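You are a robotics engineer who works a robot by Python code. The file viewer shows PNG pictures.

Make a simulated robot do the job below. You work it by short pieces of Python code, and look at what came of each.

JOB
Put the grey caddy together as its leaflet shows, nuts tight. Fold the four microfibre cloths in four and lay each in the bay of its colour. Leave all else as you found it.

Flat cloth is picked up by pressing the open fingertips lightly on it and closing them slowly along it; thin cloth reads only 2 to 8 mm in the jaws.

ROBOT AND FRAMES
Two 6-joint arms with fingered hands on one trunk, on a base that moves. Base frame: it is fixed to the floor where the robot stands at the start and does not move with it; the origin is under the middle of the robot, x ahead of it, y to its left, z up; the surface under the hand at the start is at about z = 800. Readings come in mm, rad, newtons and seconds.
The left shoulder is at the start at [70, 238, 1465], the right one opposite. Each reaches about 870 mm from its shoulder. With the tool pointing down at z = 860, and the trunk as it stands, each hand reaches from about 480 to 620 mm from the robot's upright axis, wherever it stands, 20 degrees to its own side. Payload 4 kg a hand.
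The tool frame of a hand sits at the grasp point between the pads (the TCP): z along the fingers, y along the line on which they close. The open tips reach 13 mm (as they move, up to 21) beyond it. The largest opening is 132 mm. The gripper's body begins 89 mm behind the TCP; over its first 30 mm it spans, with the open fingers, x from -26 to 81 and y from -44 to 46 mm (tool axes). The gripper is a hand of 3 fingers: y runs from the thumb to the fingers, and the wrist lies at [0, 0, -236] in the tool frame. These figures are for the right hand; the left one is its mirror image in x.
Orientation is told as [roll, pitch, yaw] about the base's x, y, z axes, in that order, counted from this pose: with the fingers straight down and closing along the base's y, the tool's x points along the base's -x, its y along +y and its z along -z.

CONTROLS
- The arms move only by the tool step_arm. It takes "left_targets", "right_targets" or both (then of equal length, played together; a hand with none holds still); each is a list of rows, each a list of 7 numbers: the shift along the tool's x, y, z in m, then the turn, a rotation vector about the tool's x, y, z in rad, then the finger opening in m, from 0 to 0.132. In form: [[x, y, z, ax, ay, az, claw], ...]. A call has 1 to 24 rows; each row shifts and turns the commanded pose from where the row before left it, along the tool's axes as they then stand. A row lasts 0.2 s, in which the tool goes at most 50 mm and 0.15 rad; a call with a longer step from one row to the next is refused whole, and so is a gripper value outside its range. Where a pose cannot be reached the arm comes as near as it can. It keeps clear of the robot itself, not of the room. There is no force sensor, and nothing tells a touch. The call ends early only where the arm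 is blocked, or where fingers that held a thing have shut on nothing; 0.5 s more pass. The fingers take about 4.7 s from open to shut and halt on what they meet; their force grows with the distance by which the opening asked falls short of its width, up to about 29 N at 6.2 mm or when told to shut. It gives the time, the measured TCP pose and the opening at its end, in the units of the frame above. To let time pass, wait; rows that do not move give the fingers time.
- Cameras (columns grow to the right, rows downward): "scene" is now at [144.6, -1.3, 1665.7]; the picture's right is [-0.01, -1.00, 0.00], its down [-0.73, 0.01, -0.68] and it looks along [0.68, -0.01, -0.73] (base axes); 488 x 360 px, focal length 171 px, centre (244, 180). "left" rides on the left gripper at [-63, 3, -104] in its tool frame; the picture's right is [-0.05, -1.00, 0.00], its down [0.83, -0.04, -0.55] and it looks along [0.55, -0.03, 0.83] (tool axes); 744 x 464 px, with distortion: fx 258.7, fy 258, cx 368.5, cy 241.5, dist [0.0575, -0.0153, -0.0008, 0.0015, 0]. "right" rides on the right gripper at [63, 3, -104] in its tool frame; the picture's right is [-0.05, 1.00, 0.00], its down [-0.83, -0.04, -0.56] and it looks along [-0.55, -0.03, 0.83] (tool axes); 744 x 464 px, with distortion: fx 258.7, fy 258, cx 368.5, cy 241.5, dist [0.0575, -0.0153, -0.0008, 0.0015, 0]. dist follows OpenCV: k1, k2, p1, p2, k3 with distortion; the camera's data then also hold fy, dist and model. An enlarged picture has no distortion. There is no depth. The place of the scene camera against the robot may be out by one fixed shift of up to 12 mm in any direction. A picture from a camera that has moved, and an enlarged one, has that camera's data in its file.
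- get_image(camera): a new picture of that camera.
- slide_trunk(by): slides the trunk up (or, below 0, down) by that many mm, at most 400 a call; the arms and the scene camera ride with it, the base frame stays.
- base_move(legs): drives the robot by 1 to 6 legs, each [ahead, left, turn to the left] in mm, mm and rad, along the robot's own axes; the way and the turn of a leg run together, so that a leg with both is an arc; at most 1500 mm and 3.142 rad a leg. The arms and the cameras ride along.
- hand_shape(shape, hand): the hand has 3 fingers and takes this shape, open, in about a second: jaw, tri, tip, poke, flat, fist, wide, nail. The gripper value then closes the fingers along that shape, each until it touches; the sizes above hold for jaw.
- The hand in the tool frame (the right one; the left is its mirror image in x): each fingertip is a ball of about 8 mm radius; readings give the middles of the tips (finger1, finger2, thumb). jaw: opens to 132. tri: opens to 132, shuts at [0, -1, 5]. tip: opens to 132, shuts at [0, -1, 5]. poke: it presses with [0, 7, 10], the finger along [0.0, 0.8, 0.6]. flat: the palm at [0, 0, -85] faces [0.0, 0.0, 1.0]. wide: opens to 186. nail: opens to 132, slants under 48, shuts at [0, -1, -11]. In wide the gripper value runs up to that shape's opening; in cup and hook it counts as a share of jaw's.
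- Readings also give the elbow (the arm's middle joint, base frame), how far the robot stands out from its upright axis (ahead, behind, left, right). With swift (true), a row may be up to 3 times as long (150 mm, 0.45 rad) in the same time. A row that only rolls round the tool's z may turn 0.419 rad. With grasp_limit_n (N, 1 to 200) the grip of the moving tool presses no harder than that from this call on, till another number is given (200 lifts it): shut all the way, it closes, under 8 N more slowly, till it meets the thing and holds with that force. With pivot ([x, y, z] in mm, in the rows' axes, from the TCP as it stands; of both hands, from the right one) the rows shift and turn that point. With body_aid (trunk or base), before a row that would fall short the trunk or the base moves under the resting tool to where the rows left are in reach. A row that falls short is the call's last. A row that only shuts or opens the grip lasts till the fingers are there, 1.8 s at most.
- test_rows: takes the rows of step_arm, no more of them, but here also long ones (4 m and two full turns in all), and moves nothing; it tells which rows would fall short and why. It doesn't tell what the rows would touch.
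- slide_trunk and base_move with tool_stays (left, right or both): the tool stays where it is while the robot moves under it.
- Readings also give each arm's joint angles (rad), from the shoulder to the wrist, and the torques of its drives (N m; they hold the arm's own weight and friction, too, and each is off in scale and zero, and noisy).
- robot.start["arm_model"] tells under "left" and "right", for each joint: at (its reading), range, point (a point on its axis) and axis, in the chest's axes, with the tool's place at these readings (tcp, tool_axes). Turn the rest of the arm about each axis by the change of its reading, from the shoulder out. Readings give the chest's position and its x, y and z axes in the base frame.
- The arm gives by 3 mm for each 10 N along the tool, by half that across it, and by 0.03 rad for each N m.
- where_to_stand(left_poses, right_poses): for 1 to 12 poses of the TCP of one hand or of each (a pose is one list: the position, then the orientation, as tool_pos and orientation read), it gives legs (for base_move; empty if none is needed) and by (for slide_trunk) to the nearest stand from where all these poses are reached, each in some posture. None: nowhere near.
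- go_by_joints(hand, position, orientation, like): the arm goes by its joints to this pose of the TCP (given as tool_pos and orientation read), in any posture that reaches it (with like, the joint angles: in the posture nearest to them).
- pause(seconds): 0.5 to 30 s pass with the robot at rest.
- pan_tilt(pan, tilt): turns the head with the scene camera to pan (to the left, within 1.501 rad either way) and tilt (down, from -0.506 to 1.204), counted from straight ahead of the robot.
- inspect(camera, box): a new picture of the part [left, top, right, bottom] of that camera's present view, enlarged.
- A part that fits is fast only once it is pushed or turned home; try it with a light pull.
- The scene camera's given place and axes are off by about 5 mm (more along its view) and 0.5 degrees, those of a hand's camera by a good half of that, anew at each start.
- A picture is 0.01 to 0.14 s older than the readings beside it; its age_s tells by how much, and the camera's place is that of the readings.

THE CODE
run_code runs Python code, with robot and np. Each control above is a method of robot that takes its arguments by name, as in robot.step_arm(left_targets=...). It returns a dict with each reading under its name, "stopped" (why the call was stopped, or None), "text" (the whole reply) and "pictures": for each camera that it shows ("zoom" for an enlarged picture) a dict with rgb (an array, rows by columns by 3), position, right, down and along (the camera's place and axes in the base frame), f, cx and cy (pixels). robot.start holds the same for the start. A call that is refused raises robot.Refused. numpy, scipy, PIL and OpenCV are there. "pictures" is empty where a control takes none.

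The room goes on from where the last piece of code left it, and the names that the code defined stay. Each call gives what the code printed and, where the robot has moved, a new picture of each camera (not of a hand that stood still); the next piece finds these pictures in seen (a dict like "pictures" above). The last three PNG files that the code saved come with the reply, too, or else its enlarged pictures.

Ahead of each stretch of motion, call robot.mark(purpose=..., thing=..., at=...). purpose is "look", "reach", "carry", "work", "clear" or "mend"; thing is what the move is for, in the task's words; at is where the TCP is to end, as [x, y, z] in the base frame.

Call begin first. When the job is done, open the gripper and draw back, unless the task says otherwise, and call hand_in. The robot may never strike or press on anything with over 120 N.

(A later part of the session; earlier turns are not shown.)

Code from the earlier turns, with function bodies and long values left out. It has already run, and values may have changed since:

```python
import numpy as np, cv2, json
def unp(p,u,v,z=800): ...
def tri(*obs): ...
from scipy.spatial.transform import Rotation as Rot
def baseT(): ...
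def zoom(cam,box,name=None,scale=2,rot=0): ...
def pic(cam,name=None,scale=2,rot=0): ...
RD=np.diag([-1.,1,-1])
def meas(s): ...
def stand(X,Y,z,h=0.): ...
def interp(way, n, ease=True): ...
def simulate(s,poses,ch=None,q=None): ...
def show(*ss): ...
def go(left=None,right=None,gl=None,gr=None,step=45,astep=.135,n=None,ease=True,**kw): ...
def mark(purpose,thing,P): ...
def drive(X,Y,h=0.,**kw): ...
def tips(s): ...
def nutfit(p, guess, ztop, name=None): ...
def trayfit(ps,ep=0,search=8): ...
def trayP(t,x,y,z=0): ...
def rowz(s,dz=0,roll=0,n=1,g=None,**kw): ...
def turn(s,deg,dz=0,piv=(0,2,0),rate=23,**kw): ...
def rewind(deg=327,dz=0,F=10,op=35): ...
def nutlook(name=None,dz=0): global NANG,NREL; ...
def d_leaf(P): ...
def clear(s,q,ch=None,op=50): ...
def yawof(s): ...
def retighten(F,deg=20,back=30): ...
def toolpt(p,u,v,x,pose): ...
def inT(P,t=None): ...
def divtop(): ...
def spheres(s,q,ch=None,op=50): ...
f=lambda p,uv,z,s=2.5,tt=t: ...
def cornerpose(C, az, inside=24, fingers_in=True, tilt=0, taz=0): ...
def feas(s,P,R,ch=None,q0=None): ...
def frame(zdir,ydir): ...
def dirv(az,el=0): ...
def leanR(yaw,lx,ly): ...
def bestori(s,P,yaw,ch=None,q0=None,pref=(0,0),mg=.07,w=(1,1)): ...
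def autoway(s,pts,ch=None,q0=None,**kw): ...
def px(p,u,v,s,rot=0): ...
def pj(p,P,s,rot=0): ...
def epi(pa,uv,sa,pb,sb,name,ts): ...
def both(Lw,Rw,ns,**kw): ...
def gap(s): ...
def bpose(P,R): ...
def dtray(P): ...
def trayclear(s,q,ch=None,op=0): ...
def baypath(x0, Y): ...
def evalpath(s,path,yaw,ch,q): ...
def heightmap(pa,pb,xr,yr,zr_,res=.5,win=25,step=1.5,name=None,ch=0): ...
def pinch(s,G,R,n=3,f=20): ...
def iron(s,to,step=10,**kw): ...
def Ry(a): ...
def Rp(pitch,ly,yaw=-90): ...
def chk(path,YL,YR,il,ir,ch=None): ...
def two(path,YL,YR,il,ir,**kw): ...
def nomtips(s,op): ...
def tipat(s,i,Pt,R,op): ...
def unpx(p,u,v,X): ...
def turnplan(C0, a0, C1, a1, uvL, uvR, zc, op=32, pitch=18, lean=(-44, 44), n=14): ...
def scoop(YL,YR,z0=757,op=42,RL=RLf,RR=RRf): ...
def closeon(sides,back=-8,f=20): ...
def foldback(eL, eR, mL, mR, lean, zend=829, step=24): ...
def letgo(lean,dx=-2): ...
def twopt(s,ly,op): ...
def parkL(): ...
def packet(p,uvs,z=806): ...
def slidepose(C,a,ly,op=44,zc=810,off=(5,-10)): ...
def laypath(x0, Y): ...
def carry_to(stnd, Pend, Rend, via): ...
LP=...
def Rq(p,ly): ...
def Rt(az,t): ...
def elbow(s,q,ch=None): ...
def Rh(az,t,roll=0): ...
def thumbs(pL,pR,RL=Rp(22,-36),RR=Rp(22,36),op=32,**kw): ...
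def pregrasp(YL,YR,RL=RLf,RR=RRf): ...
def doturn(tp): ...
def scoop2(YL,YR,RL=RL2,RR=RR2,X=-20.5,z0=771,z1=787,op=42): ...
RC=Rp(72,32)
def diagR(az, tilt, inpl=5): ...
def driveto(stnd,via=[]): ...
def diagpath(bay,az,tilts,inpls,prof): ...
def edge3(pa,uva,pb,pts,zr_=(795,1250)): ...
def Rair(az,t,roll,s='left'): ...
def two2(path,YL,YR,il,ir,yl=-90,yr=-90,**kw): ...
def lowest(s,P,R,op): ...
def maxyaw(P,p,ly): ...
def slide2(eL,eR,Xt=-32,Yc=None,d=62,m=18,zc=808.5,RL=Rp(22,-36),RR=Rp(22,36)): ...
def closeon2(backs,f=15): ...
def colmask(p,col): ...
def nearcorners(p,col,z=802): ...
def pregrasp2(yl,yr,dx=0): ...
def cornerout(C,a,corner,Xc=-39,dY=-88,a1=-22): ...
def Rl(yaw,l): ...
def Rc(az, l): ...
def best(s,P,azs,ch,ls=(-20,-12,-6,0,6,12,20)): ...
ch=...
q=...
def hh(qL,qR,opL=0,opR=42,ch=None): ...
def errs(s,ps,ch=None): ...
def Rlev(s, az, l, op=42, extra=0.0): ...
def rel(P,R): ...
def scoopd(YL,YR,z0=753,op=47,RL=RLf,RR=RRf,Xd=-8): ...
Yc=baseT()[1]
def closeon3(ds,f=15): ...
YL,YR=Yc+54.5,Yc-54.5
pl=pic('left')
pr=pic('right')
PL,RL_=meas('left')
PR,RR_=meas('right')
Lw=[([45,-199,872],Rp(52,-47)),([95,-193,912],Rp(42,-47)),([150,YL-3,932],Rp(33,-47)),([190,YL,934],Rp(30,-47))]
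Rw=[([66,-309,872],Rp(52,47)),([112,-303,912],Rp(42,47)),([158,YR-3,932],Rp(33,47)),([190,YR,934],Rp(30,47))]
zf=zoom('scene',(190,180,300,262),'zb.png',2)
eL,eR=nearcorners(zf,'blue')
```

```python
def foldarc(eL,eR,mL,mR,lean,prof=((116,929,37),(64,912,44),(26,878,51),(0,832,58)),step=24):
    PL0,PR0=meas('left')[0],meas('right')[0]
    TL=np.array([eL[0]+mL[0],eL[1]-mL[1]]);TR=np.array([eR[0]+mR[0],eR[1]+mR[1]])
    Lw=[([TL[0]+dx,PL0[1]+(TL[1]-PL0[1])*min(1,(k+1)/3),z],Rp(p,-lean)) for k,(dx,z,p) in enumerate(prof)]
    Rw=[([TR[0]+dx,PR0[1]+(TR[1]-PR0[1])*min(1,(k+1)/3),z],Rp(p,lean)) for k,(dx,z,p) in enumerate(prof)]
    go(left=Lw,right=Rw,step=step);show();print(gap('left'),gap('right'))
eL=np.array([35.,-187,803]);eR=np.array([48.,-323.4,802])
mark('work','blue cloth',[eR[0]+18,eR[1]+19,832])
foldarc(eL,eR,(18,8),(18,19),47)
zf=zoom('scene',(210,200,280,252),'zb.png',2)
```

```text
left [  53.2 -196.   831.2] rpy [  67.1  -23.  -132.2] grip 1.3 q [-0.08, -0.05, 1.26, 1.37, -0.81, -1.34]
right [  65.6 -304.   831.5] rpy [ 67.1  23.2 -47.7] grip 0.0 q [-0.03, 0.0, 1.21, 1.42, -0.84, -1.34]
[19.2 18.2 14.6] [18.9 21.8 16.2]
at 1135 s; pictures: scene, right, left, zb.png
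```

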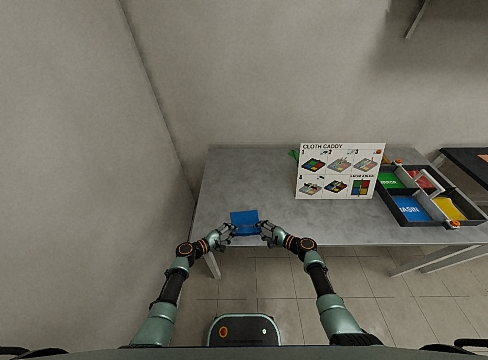

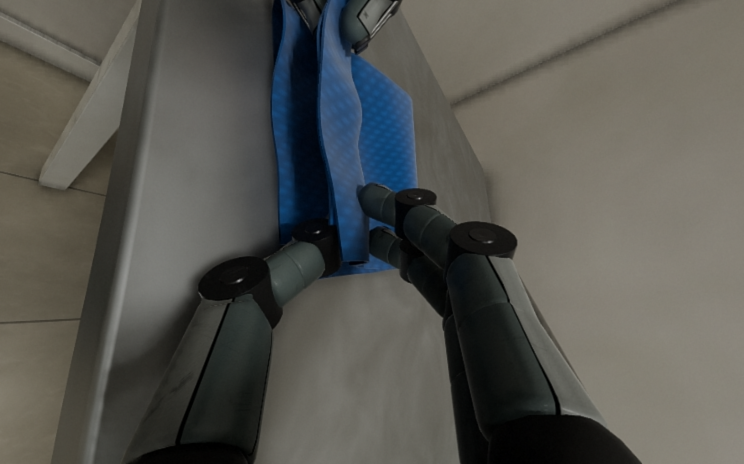

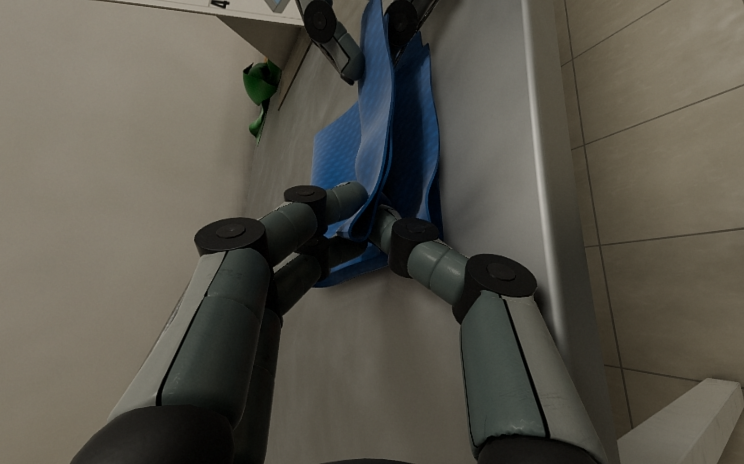

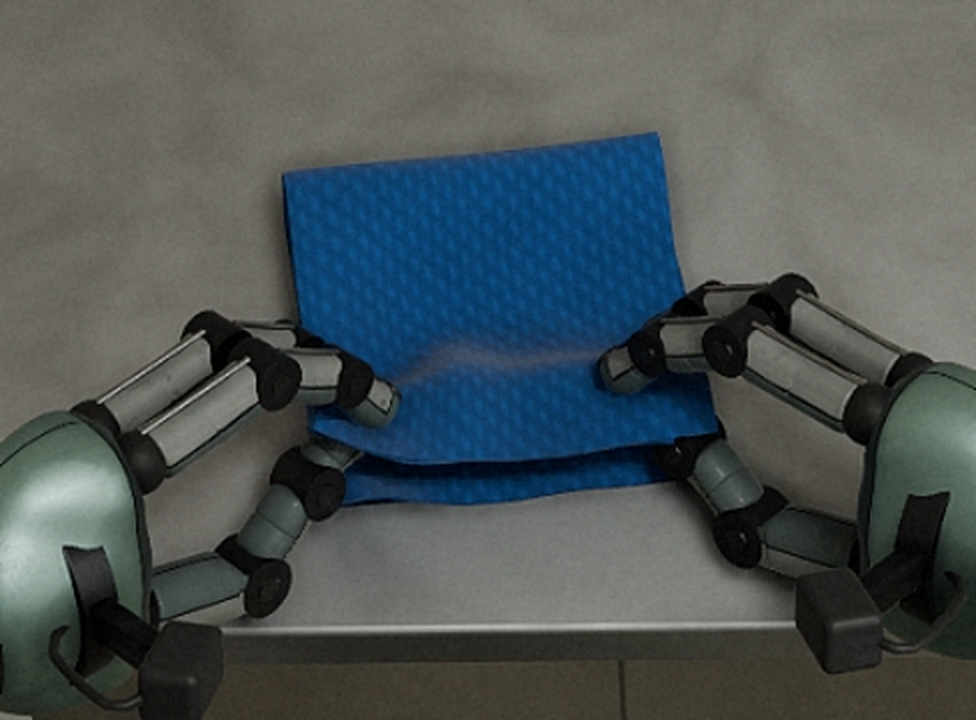

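```python
mark('clear','blue cloth',meas('right')[0]+[-15,-32,40])
letgo(47)
zf=zoom('scene',(210,200,280,252),'zb.png',2)
```

```text
at 1137 s; pictures: scene, right, left, zb.png
```

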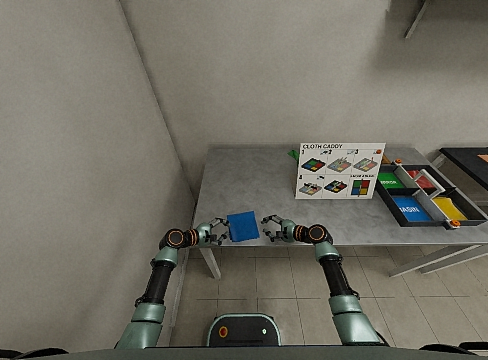

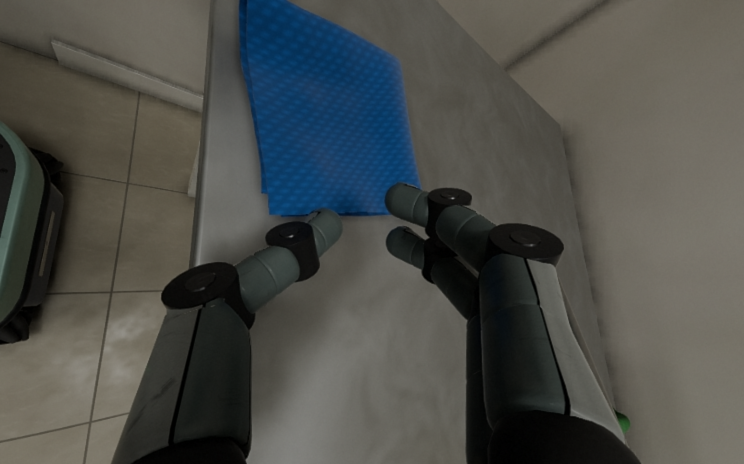

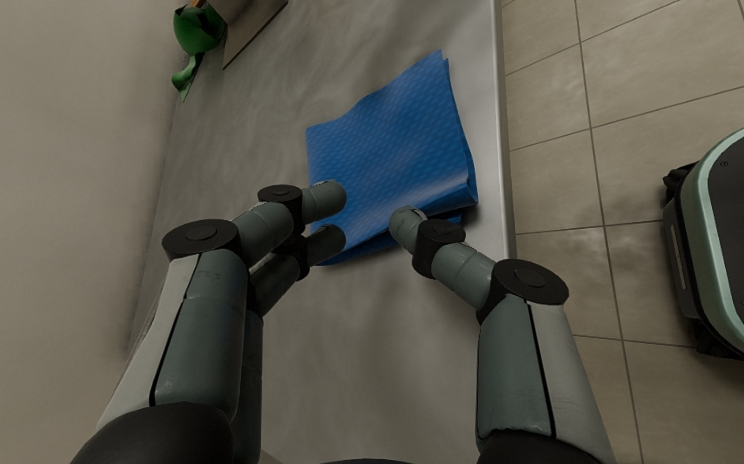

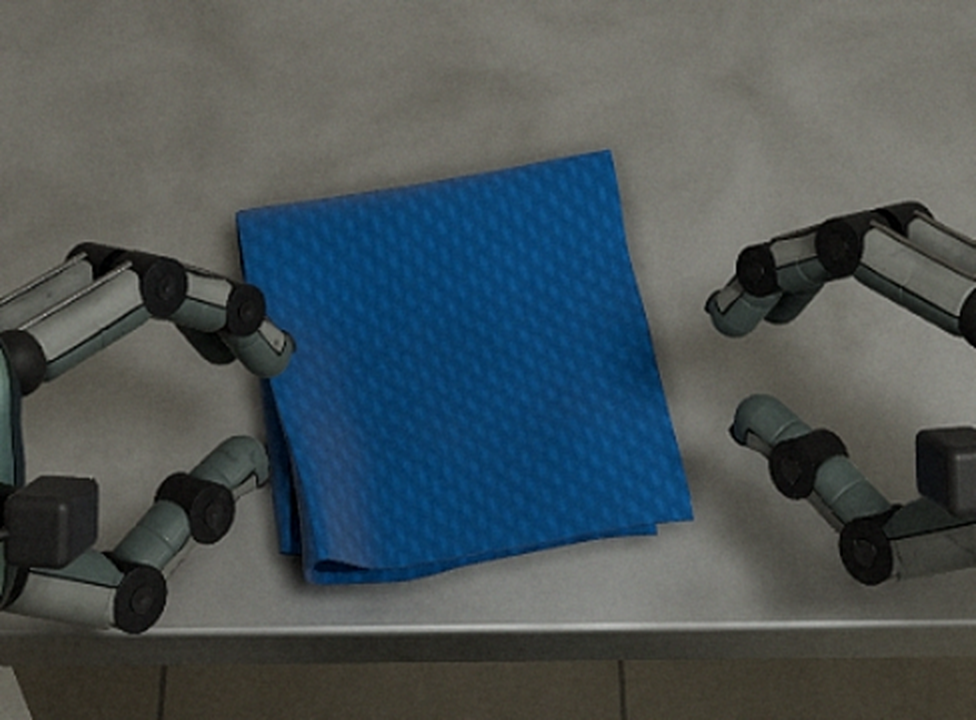

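```python
C,a,L=packet(zf,[(290,568),(690,520),(611,151),(237,213)],z=810)
corner=unp(*px(zf,657,533,2),808)+[2,4,0];print(corner,unp(*px(zf,692,520,2),810))
mark('work','blue cloth',[-39,Yc-88,820])
cornerout(C,a,corner,Xc=-36)
zf=zoom('scene',(215,210,285,262),'zb.png',2);zr=zoom('right',(250,100,470,270),'zr.png',1.3)
```

```text
[[11.0, -180.0], [25.0, -312.0], [167.0, -292.0], [142.0, -155.0]] centre [  86.3 -234.6  810. ] angle 8.7 size 138 136
[  23.9 -296.5  808. ] [  25.4 -312.3  810. ]
left (0.06940437174002174, 0.03524298624500394)
right (0.001740144390325051, 0.07487366851402737)
at 1143 s; pictures: scene, right, left, zb.png, zr.png
```

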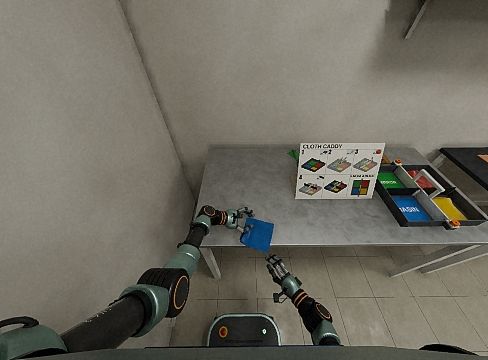

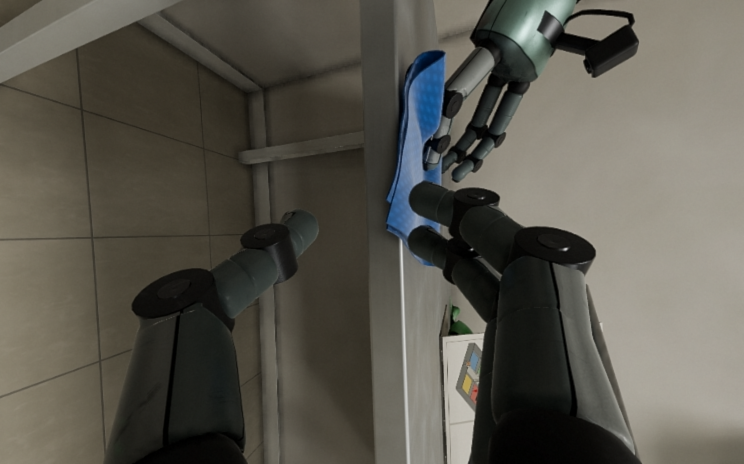

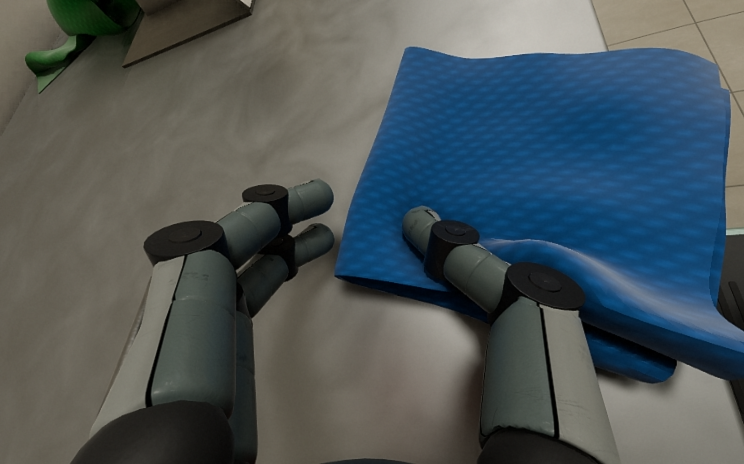

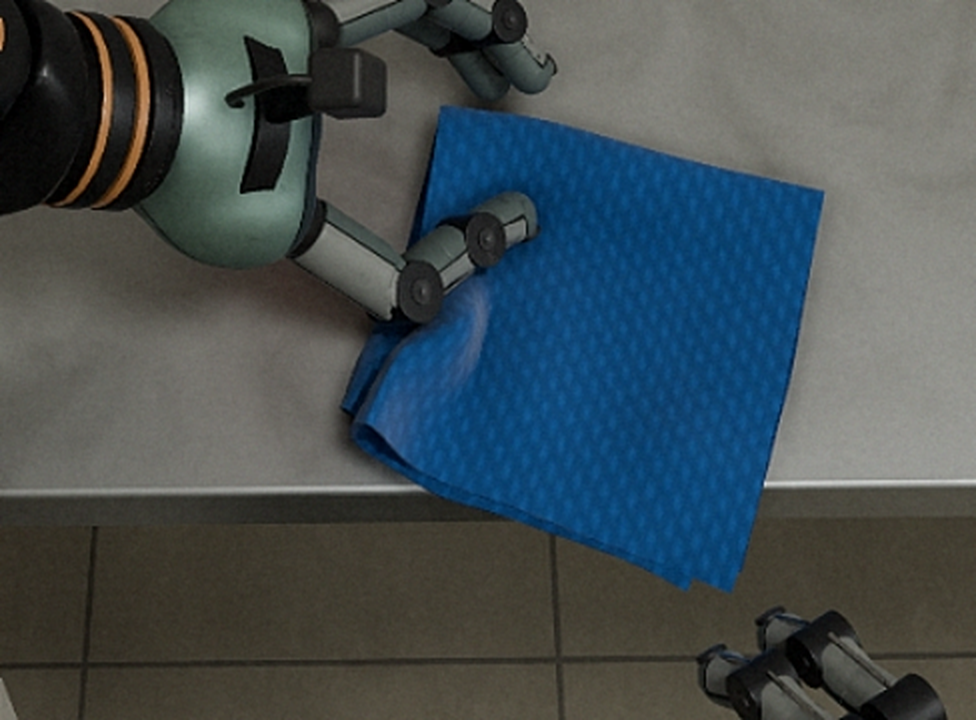

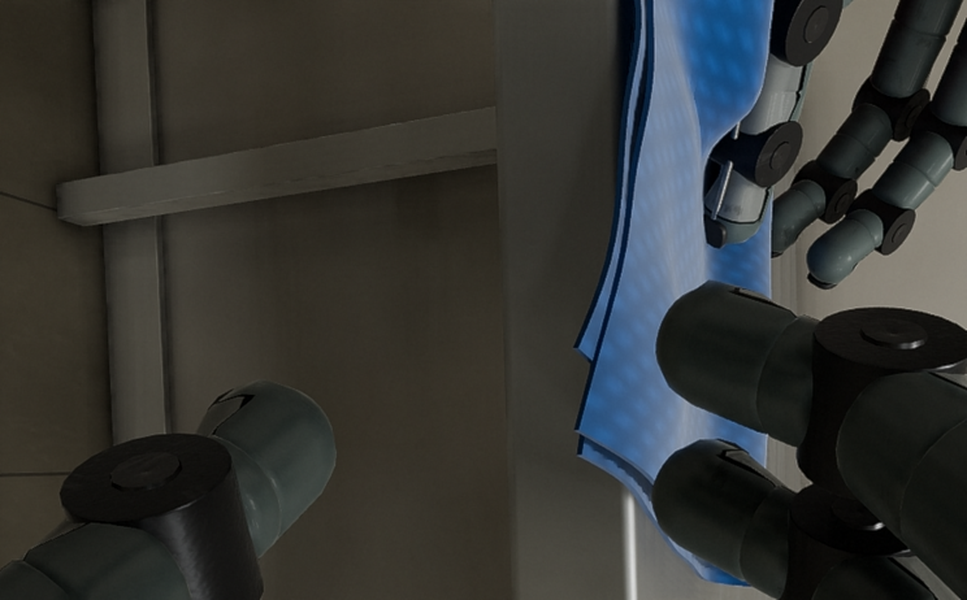

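```python
print(tri(px(zr,574,347,1.3),px(zf,688,591,2)),tri(px(zr,575,431,1.3),px(zf,732,591,2)))
print([np.round(unp(*px(zr,578,455,1.3),z),1) for z in(792,795,798)])
z2=zoom('right',(365,130,425,250),'zr.png',2)
```

```text
(array([ -38.4, -329.1,  796.9]), [0.4, 0.4]) (array([ -38.4, -343.3,  796.5]), [0.2, 0.2])
[array([ -21.2, -347. ,  792. ]), array([ -31.7, -347.2,  795. ]), array([ -42.2, -347.3,  798. ])]
at 1143 s; pictures: zr.png
```

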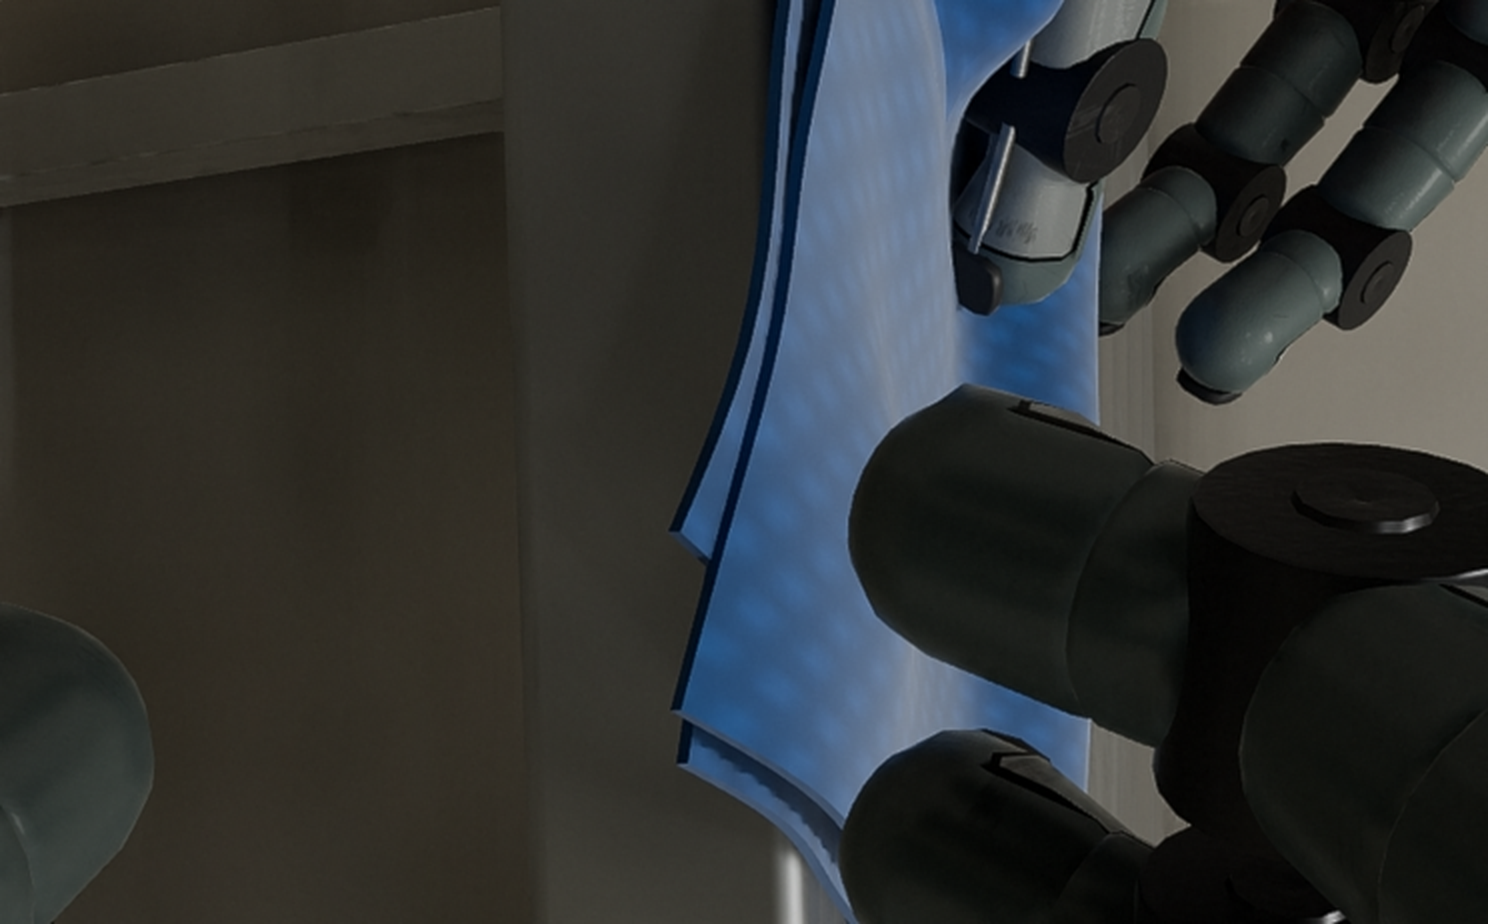

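```python
PL,RL_=meas('left');go(left=[(PL+[-12,-8,-1],RL_)],n=2)
zf=zoom('scene',(215,210,285,262),'zb.png',2);zr=zoom('right',(330,130,450,270),'zr.png',2)
```

```text
at 1144 s; pictures: scene, left, zb.png, zr.png
```

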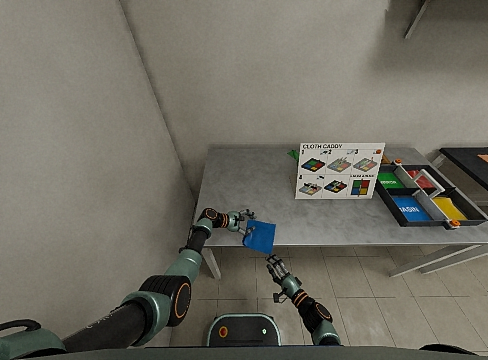

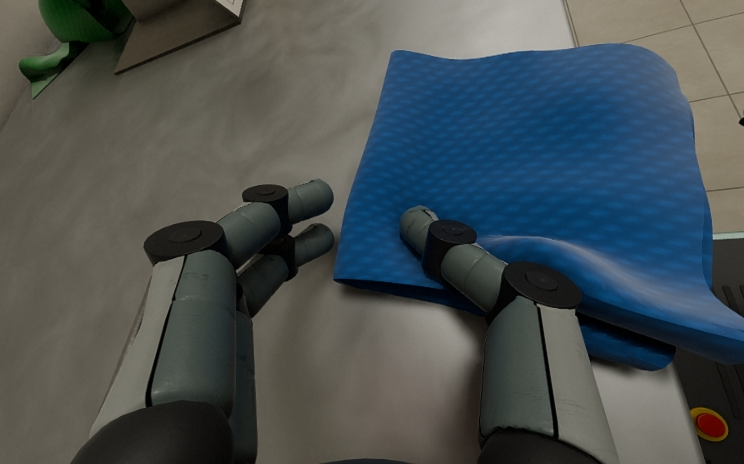

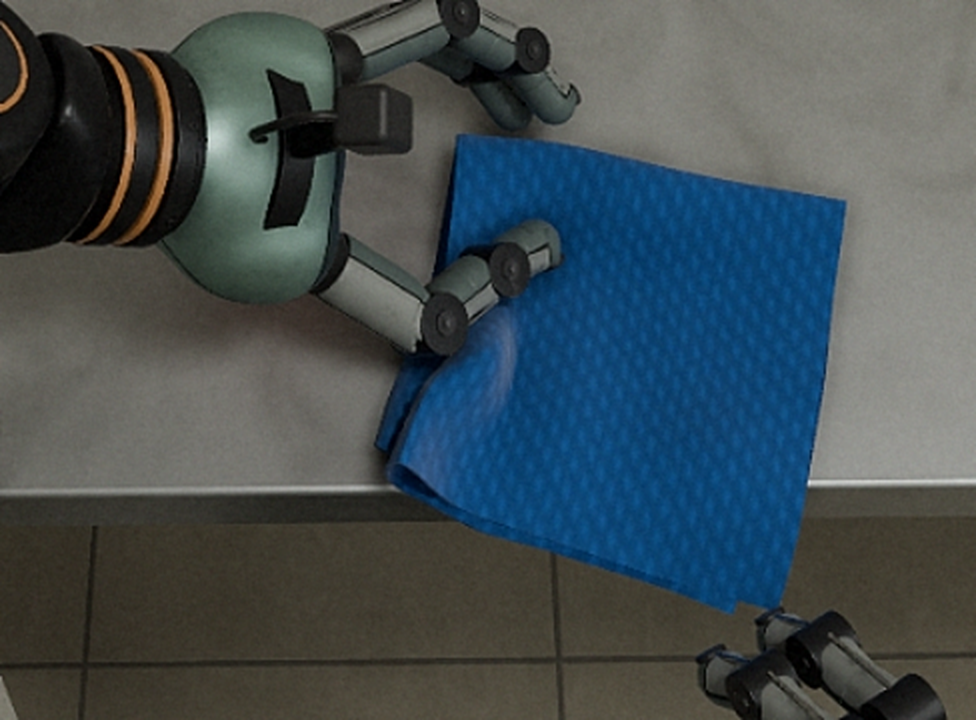

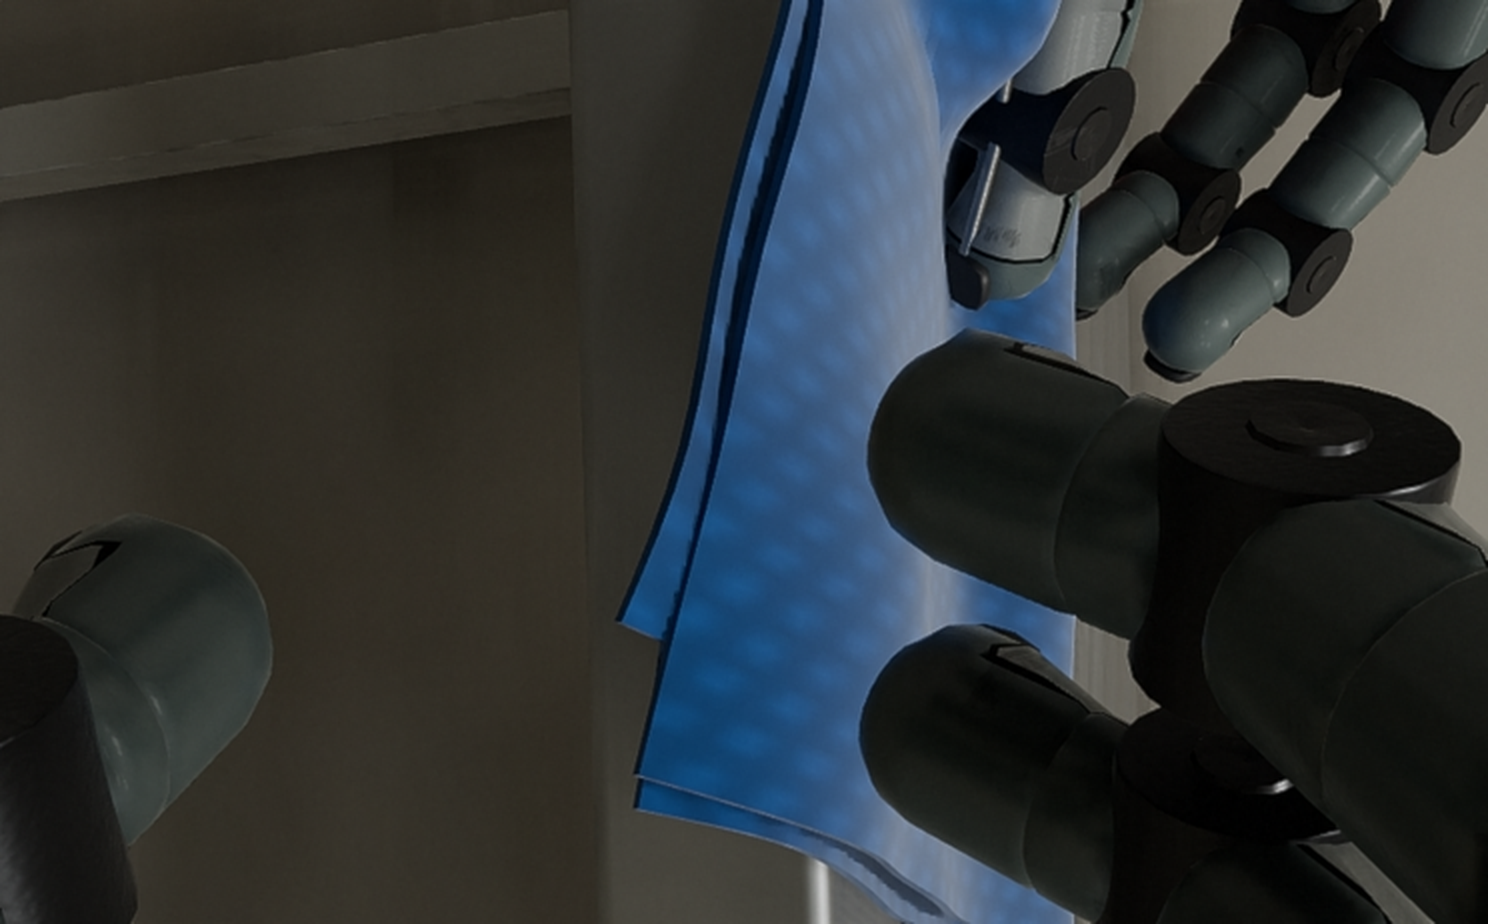

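```python
ci=tri(px(zr,616,622,2),px(zf,733,613,2))[0];co=tri(px(zr,635,774,2),px(zf,780,610,2))[0];print(ci,co)
mark('reach','blue cloth',[-12,ci[1]+9,817])
scoop2(None,ci[1]+10,RR=RC,X=-19.5,z0=min(766,ci[2]-17),z1=786)
zf=zoom('scene',(215,210,285,262),'zb.png',2);zr=zoom('right',(250,120,470,290),'zr.png',1.3);show('right')
```

```text
[ -42.4 -344.2  788.1] [ -42.  -358.7  789.4]
right [ -13.8 -336.6  816. ] rpy [ 74.5   9.3 -59.1] grip 41.8 q [-0.35, -0.03, 1.35, 1.92, -0.61, -2.03]
at 1146 s; pictures: scene, right, zb.png, zr.png
```

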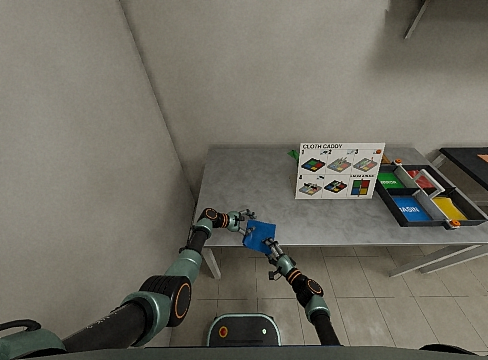

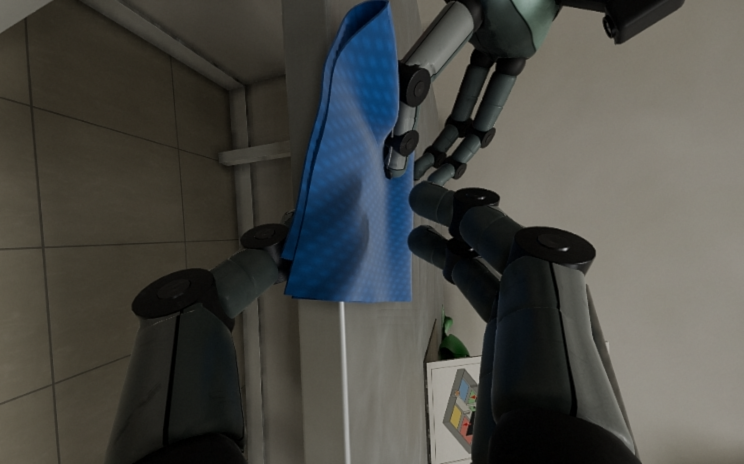

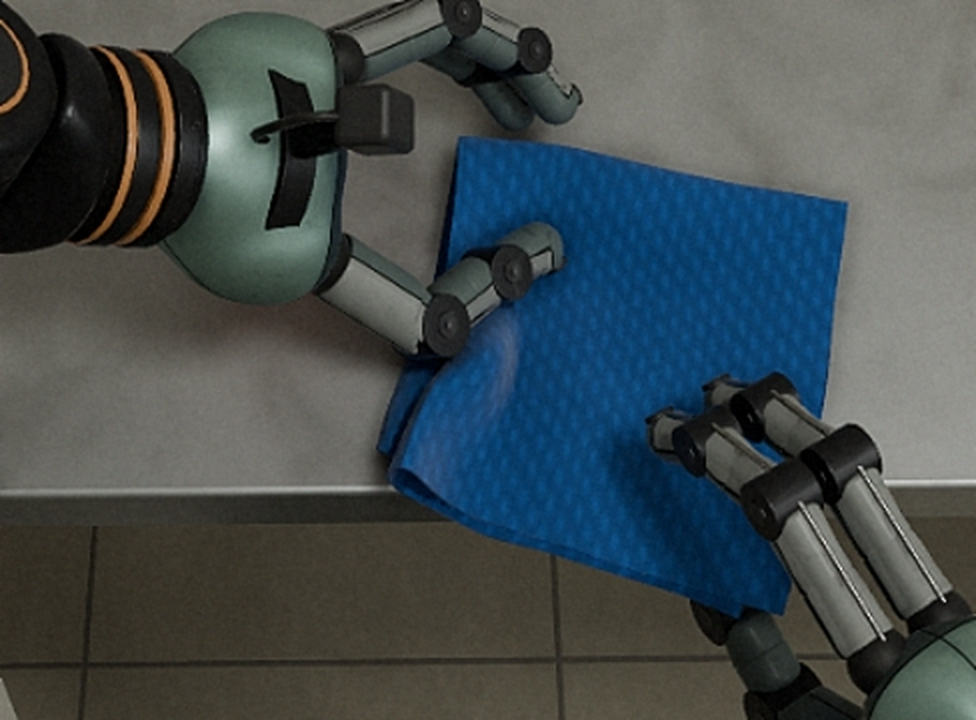

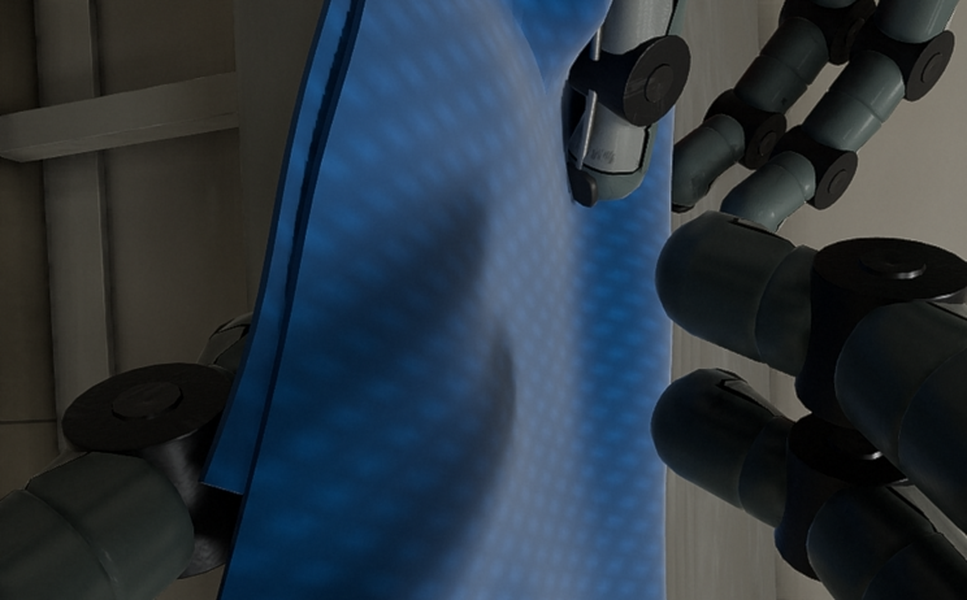

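```python
closeon2(dict(right=0),20)
PL,RL_=meas('left');mark('clear','blue cloth',[40,-150,930])
go(left=[(PL+[-5,15,30],RL_),([40,-150,930],Rp(20,-55))])
mark('carry','blue cloth',[95,-420,1015])
go(right=[([0,-333,850],Rp(62,32)),([45,-348,930],Rp(40,28)),([95,-420,1015],Rp(14,12))],step=30);print(gap('right'))
zf=zoom('scene',(240,180,320,250),'zb.png',2);zl=pic('left','zl.png',2)
```

```text
{'right': [22.7, 22.0, 19.0]}
[24.3 23.1 20.6]
at 1153 s; pictures: scene, right, left, zb.png, zl.png
```

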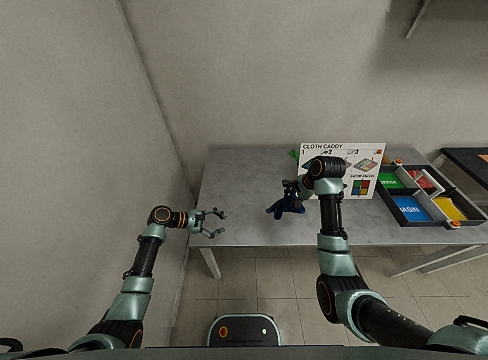

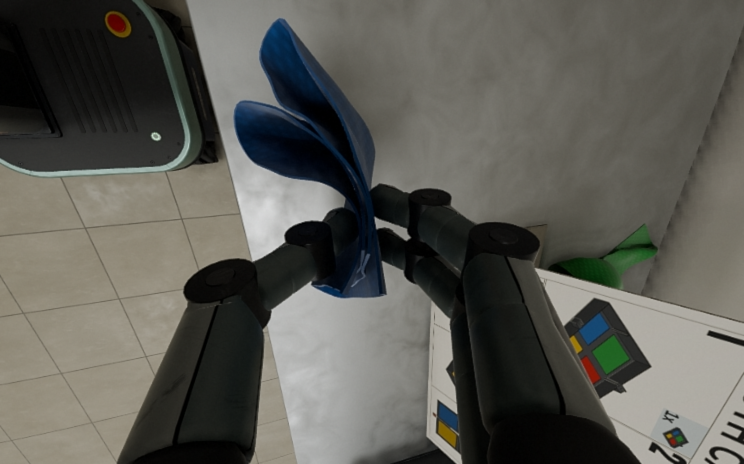

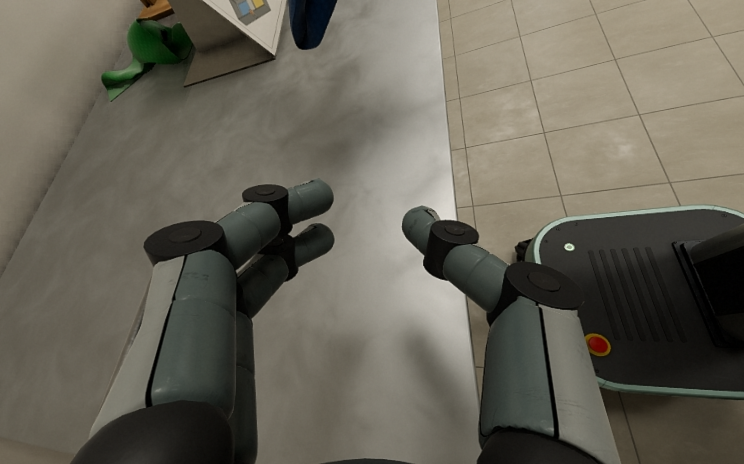

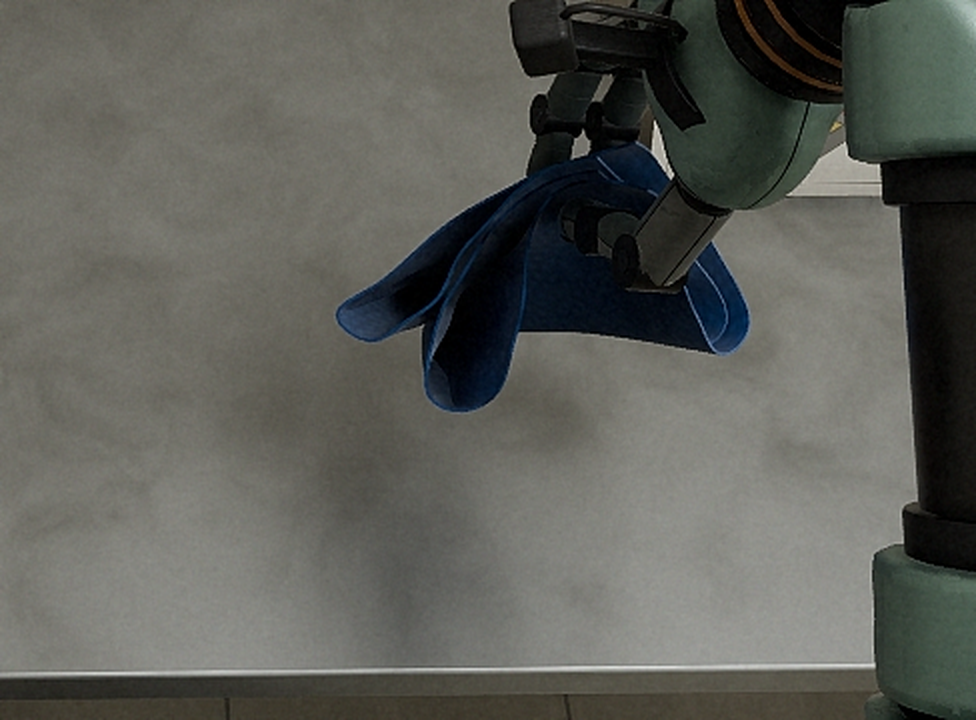

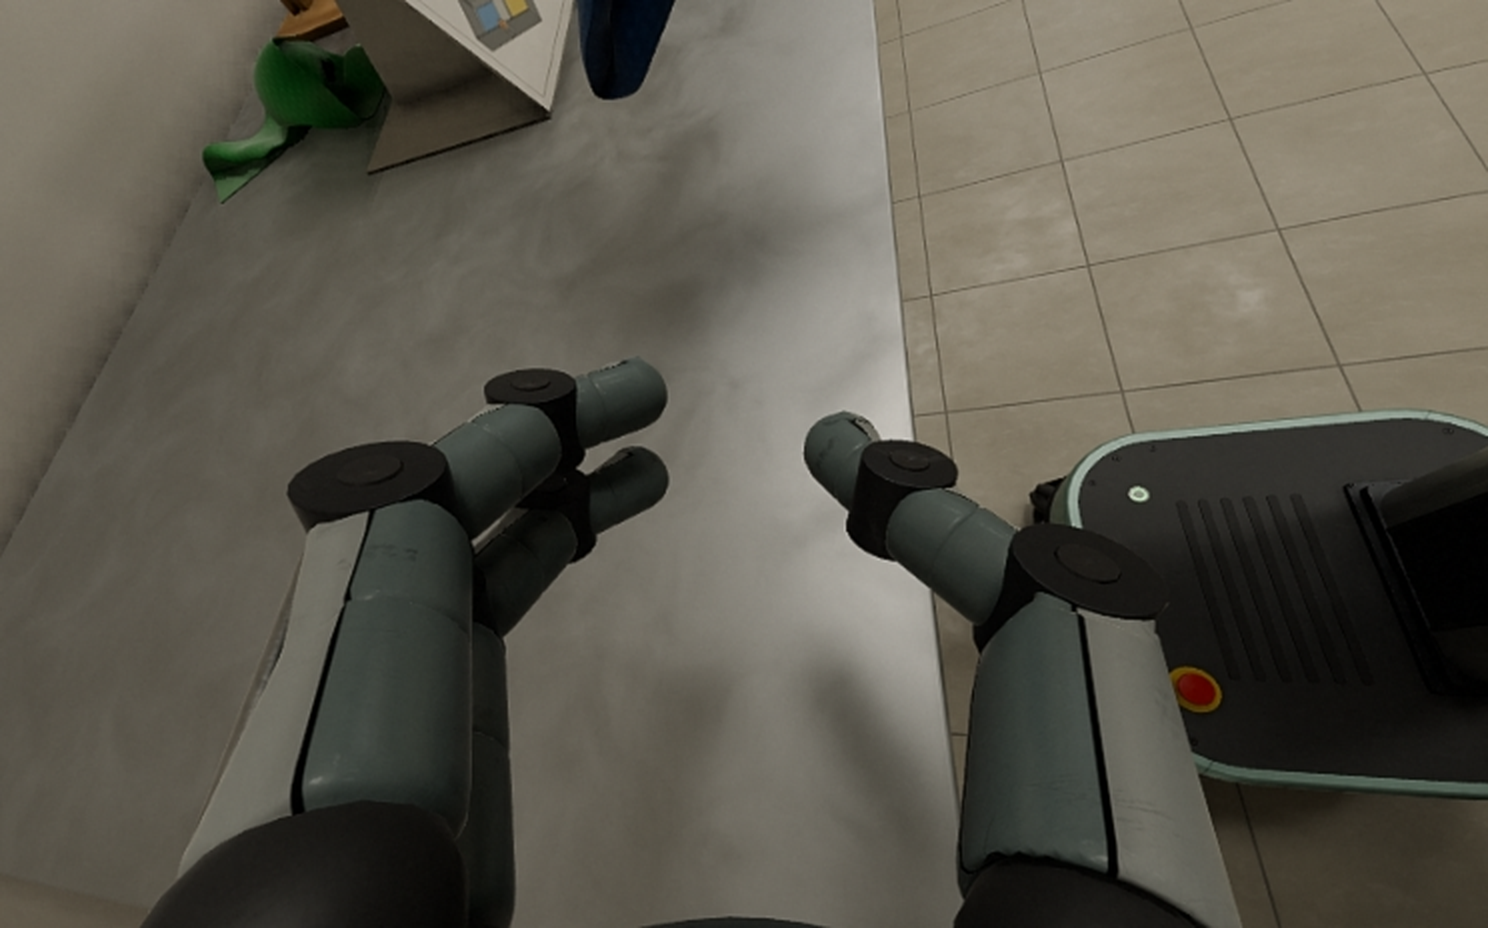

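```python
prof=((-100,215),(-88,186),(-62,160),(-28,130),(10,90),(52,42))
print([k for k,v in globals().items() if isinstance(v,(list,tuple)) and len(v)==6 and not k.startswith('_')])
def scan(bay,az,tilts,inpls,stands,z=1430,prof=prof):
    dp=diagpath(bay,az,tilts,inpls,prof);out=[]
    for X,Y,h in stands:
        ch=stand(X,Y,z,np.radians(h));q=None;ms=[]
        for P,R in dp:
            m,q=feas('right',P,R,ch,q);ms.append(round(m,2))
            if m<0: break
        out.append((min(ms),(X,Y,h),ms))
    return sorted(out,reverse=True)[:4]
sts=[(X,Y,0) for X in(-441,-400,-360,-320,-280) for Y in(-820,-870,-920,-970)]
for tl,ip in(((-5,0,5,12,22,32),(0,0,0,0,0,0)),((0,5,10,18,28,38),(5,5,5,5,5,5)),((0,5,10,18,28,38),(-8,-8,-8,-8,-8,-8))):
    print(tl,ip,scan('blue',-135,tl,ip,sts))
```

```text
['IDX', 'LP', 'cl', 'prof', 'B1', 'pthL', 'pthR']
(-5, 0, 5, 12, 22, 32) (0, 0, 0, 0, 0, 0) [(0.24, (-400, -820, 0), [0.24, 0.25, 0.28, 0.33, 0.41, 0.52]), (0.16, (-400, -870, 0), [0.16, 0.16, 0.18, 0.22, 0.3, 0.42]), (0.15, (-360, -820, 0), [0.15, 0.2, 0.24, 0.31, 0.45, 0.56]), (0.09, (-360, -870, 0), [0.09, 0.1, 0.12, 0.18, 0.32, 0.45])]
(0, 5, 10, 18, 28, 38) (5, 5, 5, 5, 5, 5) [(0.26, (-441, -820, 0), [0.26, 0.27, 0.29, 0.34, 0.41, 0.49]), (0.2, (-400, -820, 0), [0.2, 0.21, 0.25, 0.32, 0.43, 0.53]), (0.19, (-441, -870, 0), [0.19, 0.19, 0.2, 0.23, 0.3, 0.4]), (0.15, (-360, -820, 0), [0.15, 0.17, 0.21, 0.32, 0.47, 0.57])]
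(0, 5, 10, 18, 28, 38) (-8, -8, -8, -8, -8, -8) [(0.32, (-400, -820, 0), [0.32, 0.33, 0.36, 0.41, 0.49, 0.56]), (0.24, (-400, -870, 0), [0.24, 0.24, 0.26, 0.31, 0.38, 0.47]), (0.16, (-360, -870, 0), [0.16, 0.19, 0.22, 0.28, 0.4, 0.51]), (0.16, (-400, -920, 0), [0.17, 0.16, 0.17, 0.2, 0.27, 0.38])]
at 1153 s; pictures: none, as the robot has not moved
```

```python
print([(np.round(P),np.round(Rot.from_matrix(R@RD).as_euler('xyz',degrees=True))) for P,R in LP] if isinstance(LP[0],tuple) else LP)
tl=(0,5,12,20,30,40);ip=(0,0,0,0,0,0)
print(scan('blue',-135,tl,ip,[(X,Y,0) for X in(-441,-420,-400) for Y in(-800,-830,-860)],z=1385))
SB=(-425,-830,0.);ch=stand(SB[0],SB[1],1385,0);dp=diagpath('blue',-135,tl,ip,prof);q=None
for P,R in dp:
    m,q=feas('right',P,R,ch,q);print(np.round(P),round(m,2),trayclear('right',q,ch,0),trayclear('right',q,ch,20),clear('right',q,ch))
```

```text
Traceback (most recent call last):
  File "code476", line 1, in <module>
    print([(np.round(P),np.round(Rot.from_matrix(R@RD).as_euler('xyz',degrees=True))) for P,R in LP] if isinstance(LP[0],tuple) else LP)
                                                                                          ^^^
ValueError: too many values to unpack (expected 2)
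at 1153 s; pictures: none, as the robot has not moved
```

```python
tl=(0,5,12,20,30,40);ip=(0,0,0,0,0,0)
print(scan('blue',-135,tl,ip,[(X,Y,0) for X in(-441,-420,-400) for Y in(-800,-830,-860)],z=1385))
SB=(-425,-830,0.);ch=stand(SB[0],SB[1],1385,0);dp=diagpath('blue',-135,tl,ip,prof);q=None
for P,R in dp:
    m,q=feas('right',P,R,ch,q);print(np.round(P),round(m,2),trayclear('right',q,ch,0),trayclear('right',q,ch,20),clear('right',q,ch))
```

```text
[(0.34, (-441, -800, 0), [0.34, 0.34, 0.38, 0.44, 0.52, 0.59]), (0.29, (-441, -830, 0), [0.29, 0.29, 0.32, 0.37, 0.45, 0.54]), (0.26, (-420, -830, 0), [0.26, 0.27, 0.3, 0.36, 0.46, 0.56]), (0.25, (-420, -800, 0), [0.25, 0.29, 0.35, 0.43, 0.52, 0.62])]
[  242. -1026.  1020.] 0.26 (140, 'divider', 'finger') (139, 'divider', 'finger') leaflet 92 (finger) wall 392 (cam)
[  233. -1035.   991.] 0.27 (112, 'divider', 'finger') (113, 'divider', 'finger') leaflet 94 (finger) wall 408 (cam)
[  215. -1053.   965.] 0.31 (92, 'divider', 'finger') (91, 'handle', 'finger') leaflet 111 (finger) wall 435 (cam)
[  191. -1077.   935.] 0.37 (60, 'handle', 'finger') (58, 'handle', 'finger') leaflet 135 (finger) wall 470 (cam)
[  164. -1104.   895.] 0.45 (32, 'handle', 'cam') (32, 'handle', 'cam') leaflet 162 (finger) wall 506 (finger)
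[  134. -1134.   847.] 0.56 (-7, 'nearwall', 'finger') (-10, 'nearwall', 'finger') leaflet 193 (finger) wall 538 (finger)
at 1153 s; pictures: none, as the robot has not moved
```

```python
SB=(-441,-820,0.);ch=stand(SB[0],SB[1],1385,0)
for d,h in((48,42),(54,42),(48,32)):
  for t in(10,18,26,34):
    o=[]
    for i in(-10,0,10):
        P,R=diagpath('blue',-135,[t],[i],[(d,h)])[0];m,q=feas('right',P,R,ch);o.append((trayclear('right',q,ch,0),trayclear('right',q,ch,20)[0]))
    print(d,h,t,o)
```

```text
48 42 10 [((-9, 'handle', 'cam'), -9), ((7, 'handle', 'cam'), 7), ((18, 'nutN', 'finger'), 13)]
48 42 18 [((4, 'handle', 'cam'), 4), ((11, 'nutN', 'finger'), 6), ((12, 'nearwall', 'finger'), 8)]
48 42 26 [((-1, 'plate', 'finger'), -5), ((3, 'plate', 'finger'), 0), ((4, 'nearwall', 'finger'), 1)]
48 42 34 [((-8, 'plate', 'finger'), -11), ((-3, 'plate', 'finger'), -6), ((-4, 'nearwall', 'finger'), -7)]
54 42 10 [((-3, 'handle', 'cam'), -3), ((11, 'handle', 'cam'), 7), ((12, 'nutN', 'finger'), 7)]
54 42 18 [((5, 'plate', 'finger'), 3), ((5, 'nutN', 'finger'), 0), ((7, 'nutN', 'finger'), 3)]
54 42 26 [((-3, 'plate', 'finger'), -5), ((1, 'nutN', 'finger'), -3), ((3, 'nearwall', 'finger'), 0)]
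54 42 34 [((-11, 'plate', 'finger'), -11), ((-7, 'plate', 'finger'), -11), ((-5, 'nearwall', 'finger'), -7)]
48 32 10 [((-9, 'handle', 'cam'), -9), ((4, 'handle', 'cam'), 4), ((10, 'nearwall', 'finger'), 8)]
48 32 18 [((-2, 'plate', 'finger'), -5), ((4, 'plate', 'finger'), 0), ((3, 'nearwall', 'finger'), 0)]
48 32 26 [((-6, 'plate', 'finger'), -9), ((-2, 'plate', 'finger'), -5), ((-5, 'nearwall', 'finger'), -8)]
48 32 34 [((-8, 'plate', 'finger'), -11), ((-4, 'nearwall', 'finger'), -7), ((-8, 'nearwall', 'finger'), -11)]
at 1153 s; pictures: none, as the robot has not moved
```

```python
tl=(0,4,8,11,13,13);ip=(0,3,6,9,10,10);prof=((-100,212),(-88,184),(-62,158),(-28,128),(10,88),(48,42))
dp=diagpath('blue',-135,tl,ip,prof);q=None
for P,R in interp(dp,14):
    m,q=feas('right',P,R,ch,q);print(round(m,2),trayclear('right',q,ch,0)[0],end=' | ')
b=baseT();Pc=np.array([125,b[1]-205,1050]);Rcar=diagR(-135,-4,0)
ps=interp([meas('right'),(Pc,Rcar)],12);print(errs('right',ps),[clear('right',q) for q in simulate('right',ps)[2][::4]])
mark('carry','blue cloth',[125,SB[1]-205,1050])
go(right=[(Pc,Rcar)],left=[parkL()],astep=.14);print(gap('right'))
drive(*SB);show('right')
zf=zoom('scene',(245,170,365,260),'zb.png',2)
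```

```text
0.29 127 | 0.28 113 | 0.28 102 | 0.28 94 | 0.28 88 | 0.28 79 | 0.28 70 | 0.29 63 | 0.31 61 | 0.32 54 | 0.33 42 | 0.34 33 | 0.35 23 | 0.36 15 | [(0, 0.11), (0, 0.1), (0, 0.08), (0, 0.06), (0, 0.05), (0, 0.03), (0, 0.0), (12, 0.0), (24, 0.0), (36, 0.0), (47, 0.0), (53, 0.0)] ['leaflet 211 (finger) wall 550 (finger)', 'leaflet 207 (finger) wall 538 (cam)', 'leaflet 206 (finger) wall 496 (cam)']
Traceback (most recent call last):
  File "code479", line 8, in <module>
    go(right=[(Pc,Rcar)],left=[parkL()],astep=.14);print(gap('right'))
    ~~^^^^^^^^^^^^^^^^^^^^^^^^^^^^^^^^^^^^^^^^^^^^
  File "code17", line 48, in go
    return play({s:interp(w,N,ease) for s,w in ways.items()},dict(left=gl,right=gr),**kw)
  File "code20", line 27, in play
    if t: raise Exception(f'{s} path out of reach ({w:.0f}): {t}')
          ^^^^^^^^^^^^^^^^^^^^^^^^^^^^^^^^^^^^^^^^^^^^^^^^^^^^^^^^
Exception: right path out of reach (53): row 12, 13, 14, 15, 16, 17 (row 12: joint 5 at its end (1 is at the shoulder); short by 4.0 mm and 0.14 rad; the last pose is in reach with the trunk moved by 100.0 mm; with body_aid the robot looks for a place from which the rows are in reach)
at 1153 s; pictures: scene
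```

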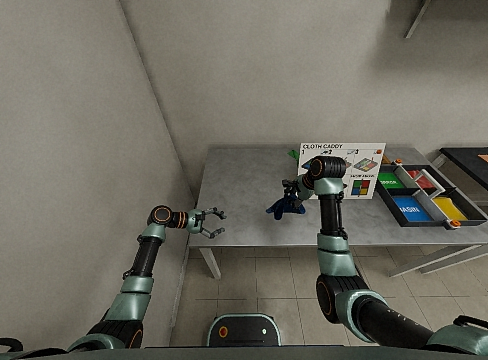

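```python
Pc=np.array([140,b[1]-205,1042]);Rcar=diagR(-135,11,0)
ps=interp([meas('right'),(Pc,Rcar)],12);e_=errs('right',ps);print(e_)
assert max(e for e,m in e_)==0
go(right=[(Pc,Rcar)],left=[parkL()],astep=.14);print(gap('right'))
drive(*SB);show('right')
zf=zoom('scene',(245,170,365,260),'zb.png',2)
```

```text
[(0, 0.11), (0, 0.11), (0, 0.1), (0, 0.09), (0, 0.08), (0, 0.07), (0, 0.06), (0, 0.05), (0, 0.04), (0, 0.03), (0, 0.02), (0, 0.02)]
[22.7 21.8 19. ]
base [-439.399, -819.159, 0.007]
right [  143.5 -1024.5  1041.7] rpy [-11.3   0.2 135.4] grip 5.2 q [0.56, -0.01, 1.58, 0.14, -2.0, 2.42]
at 1161 s; pictures: scene, right, left, zb.png
```

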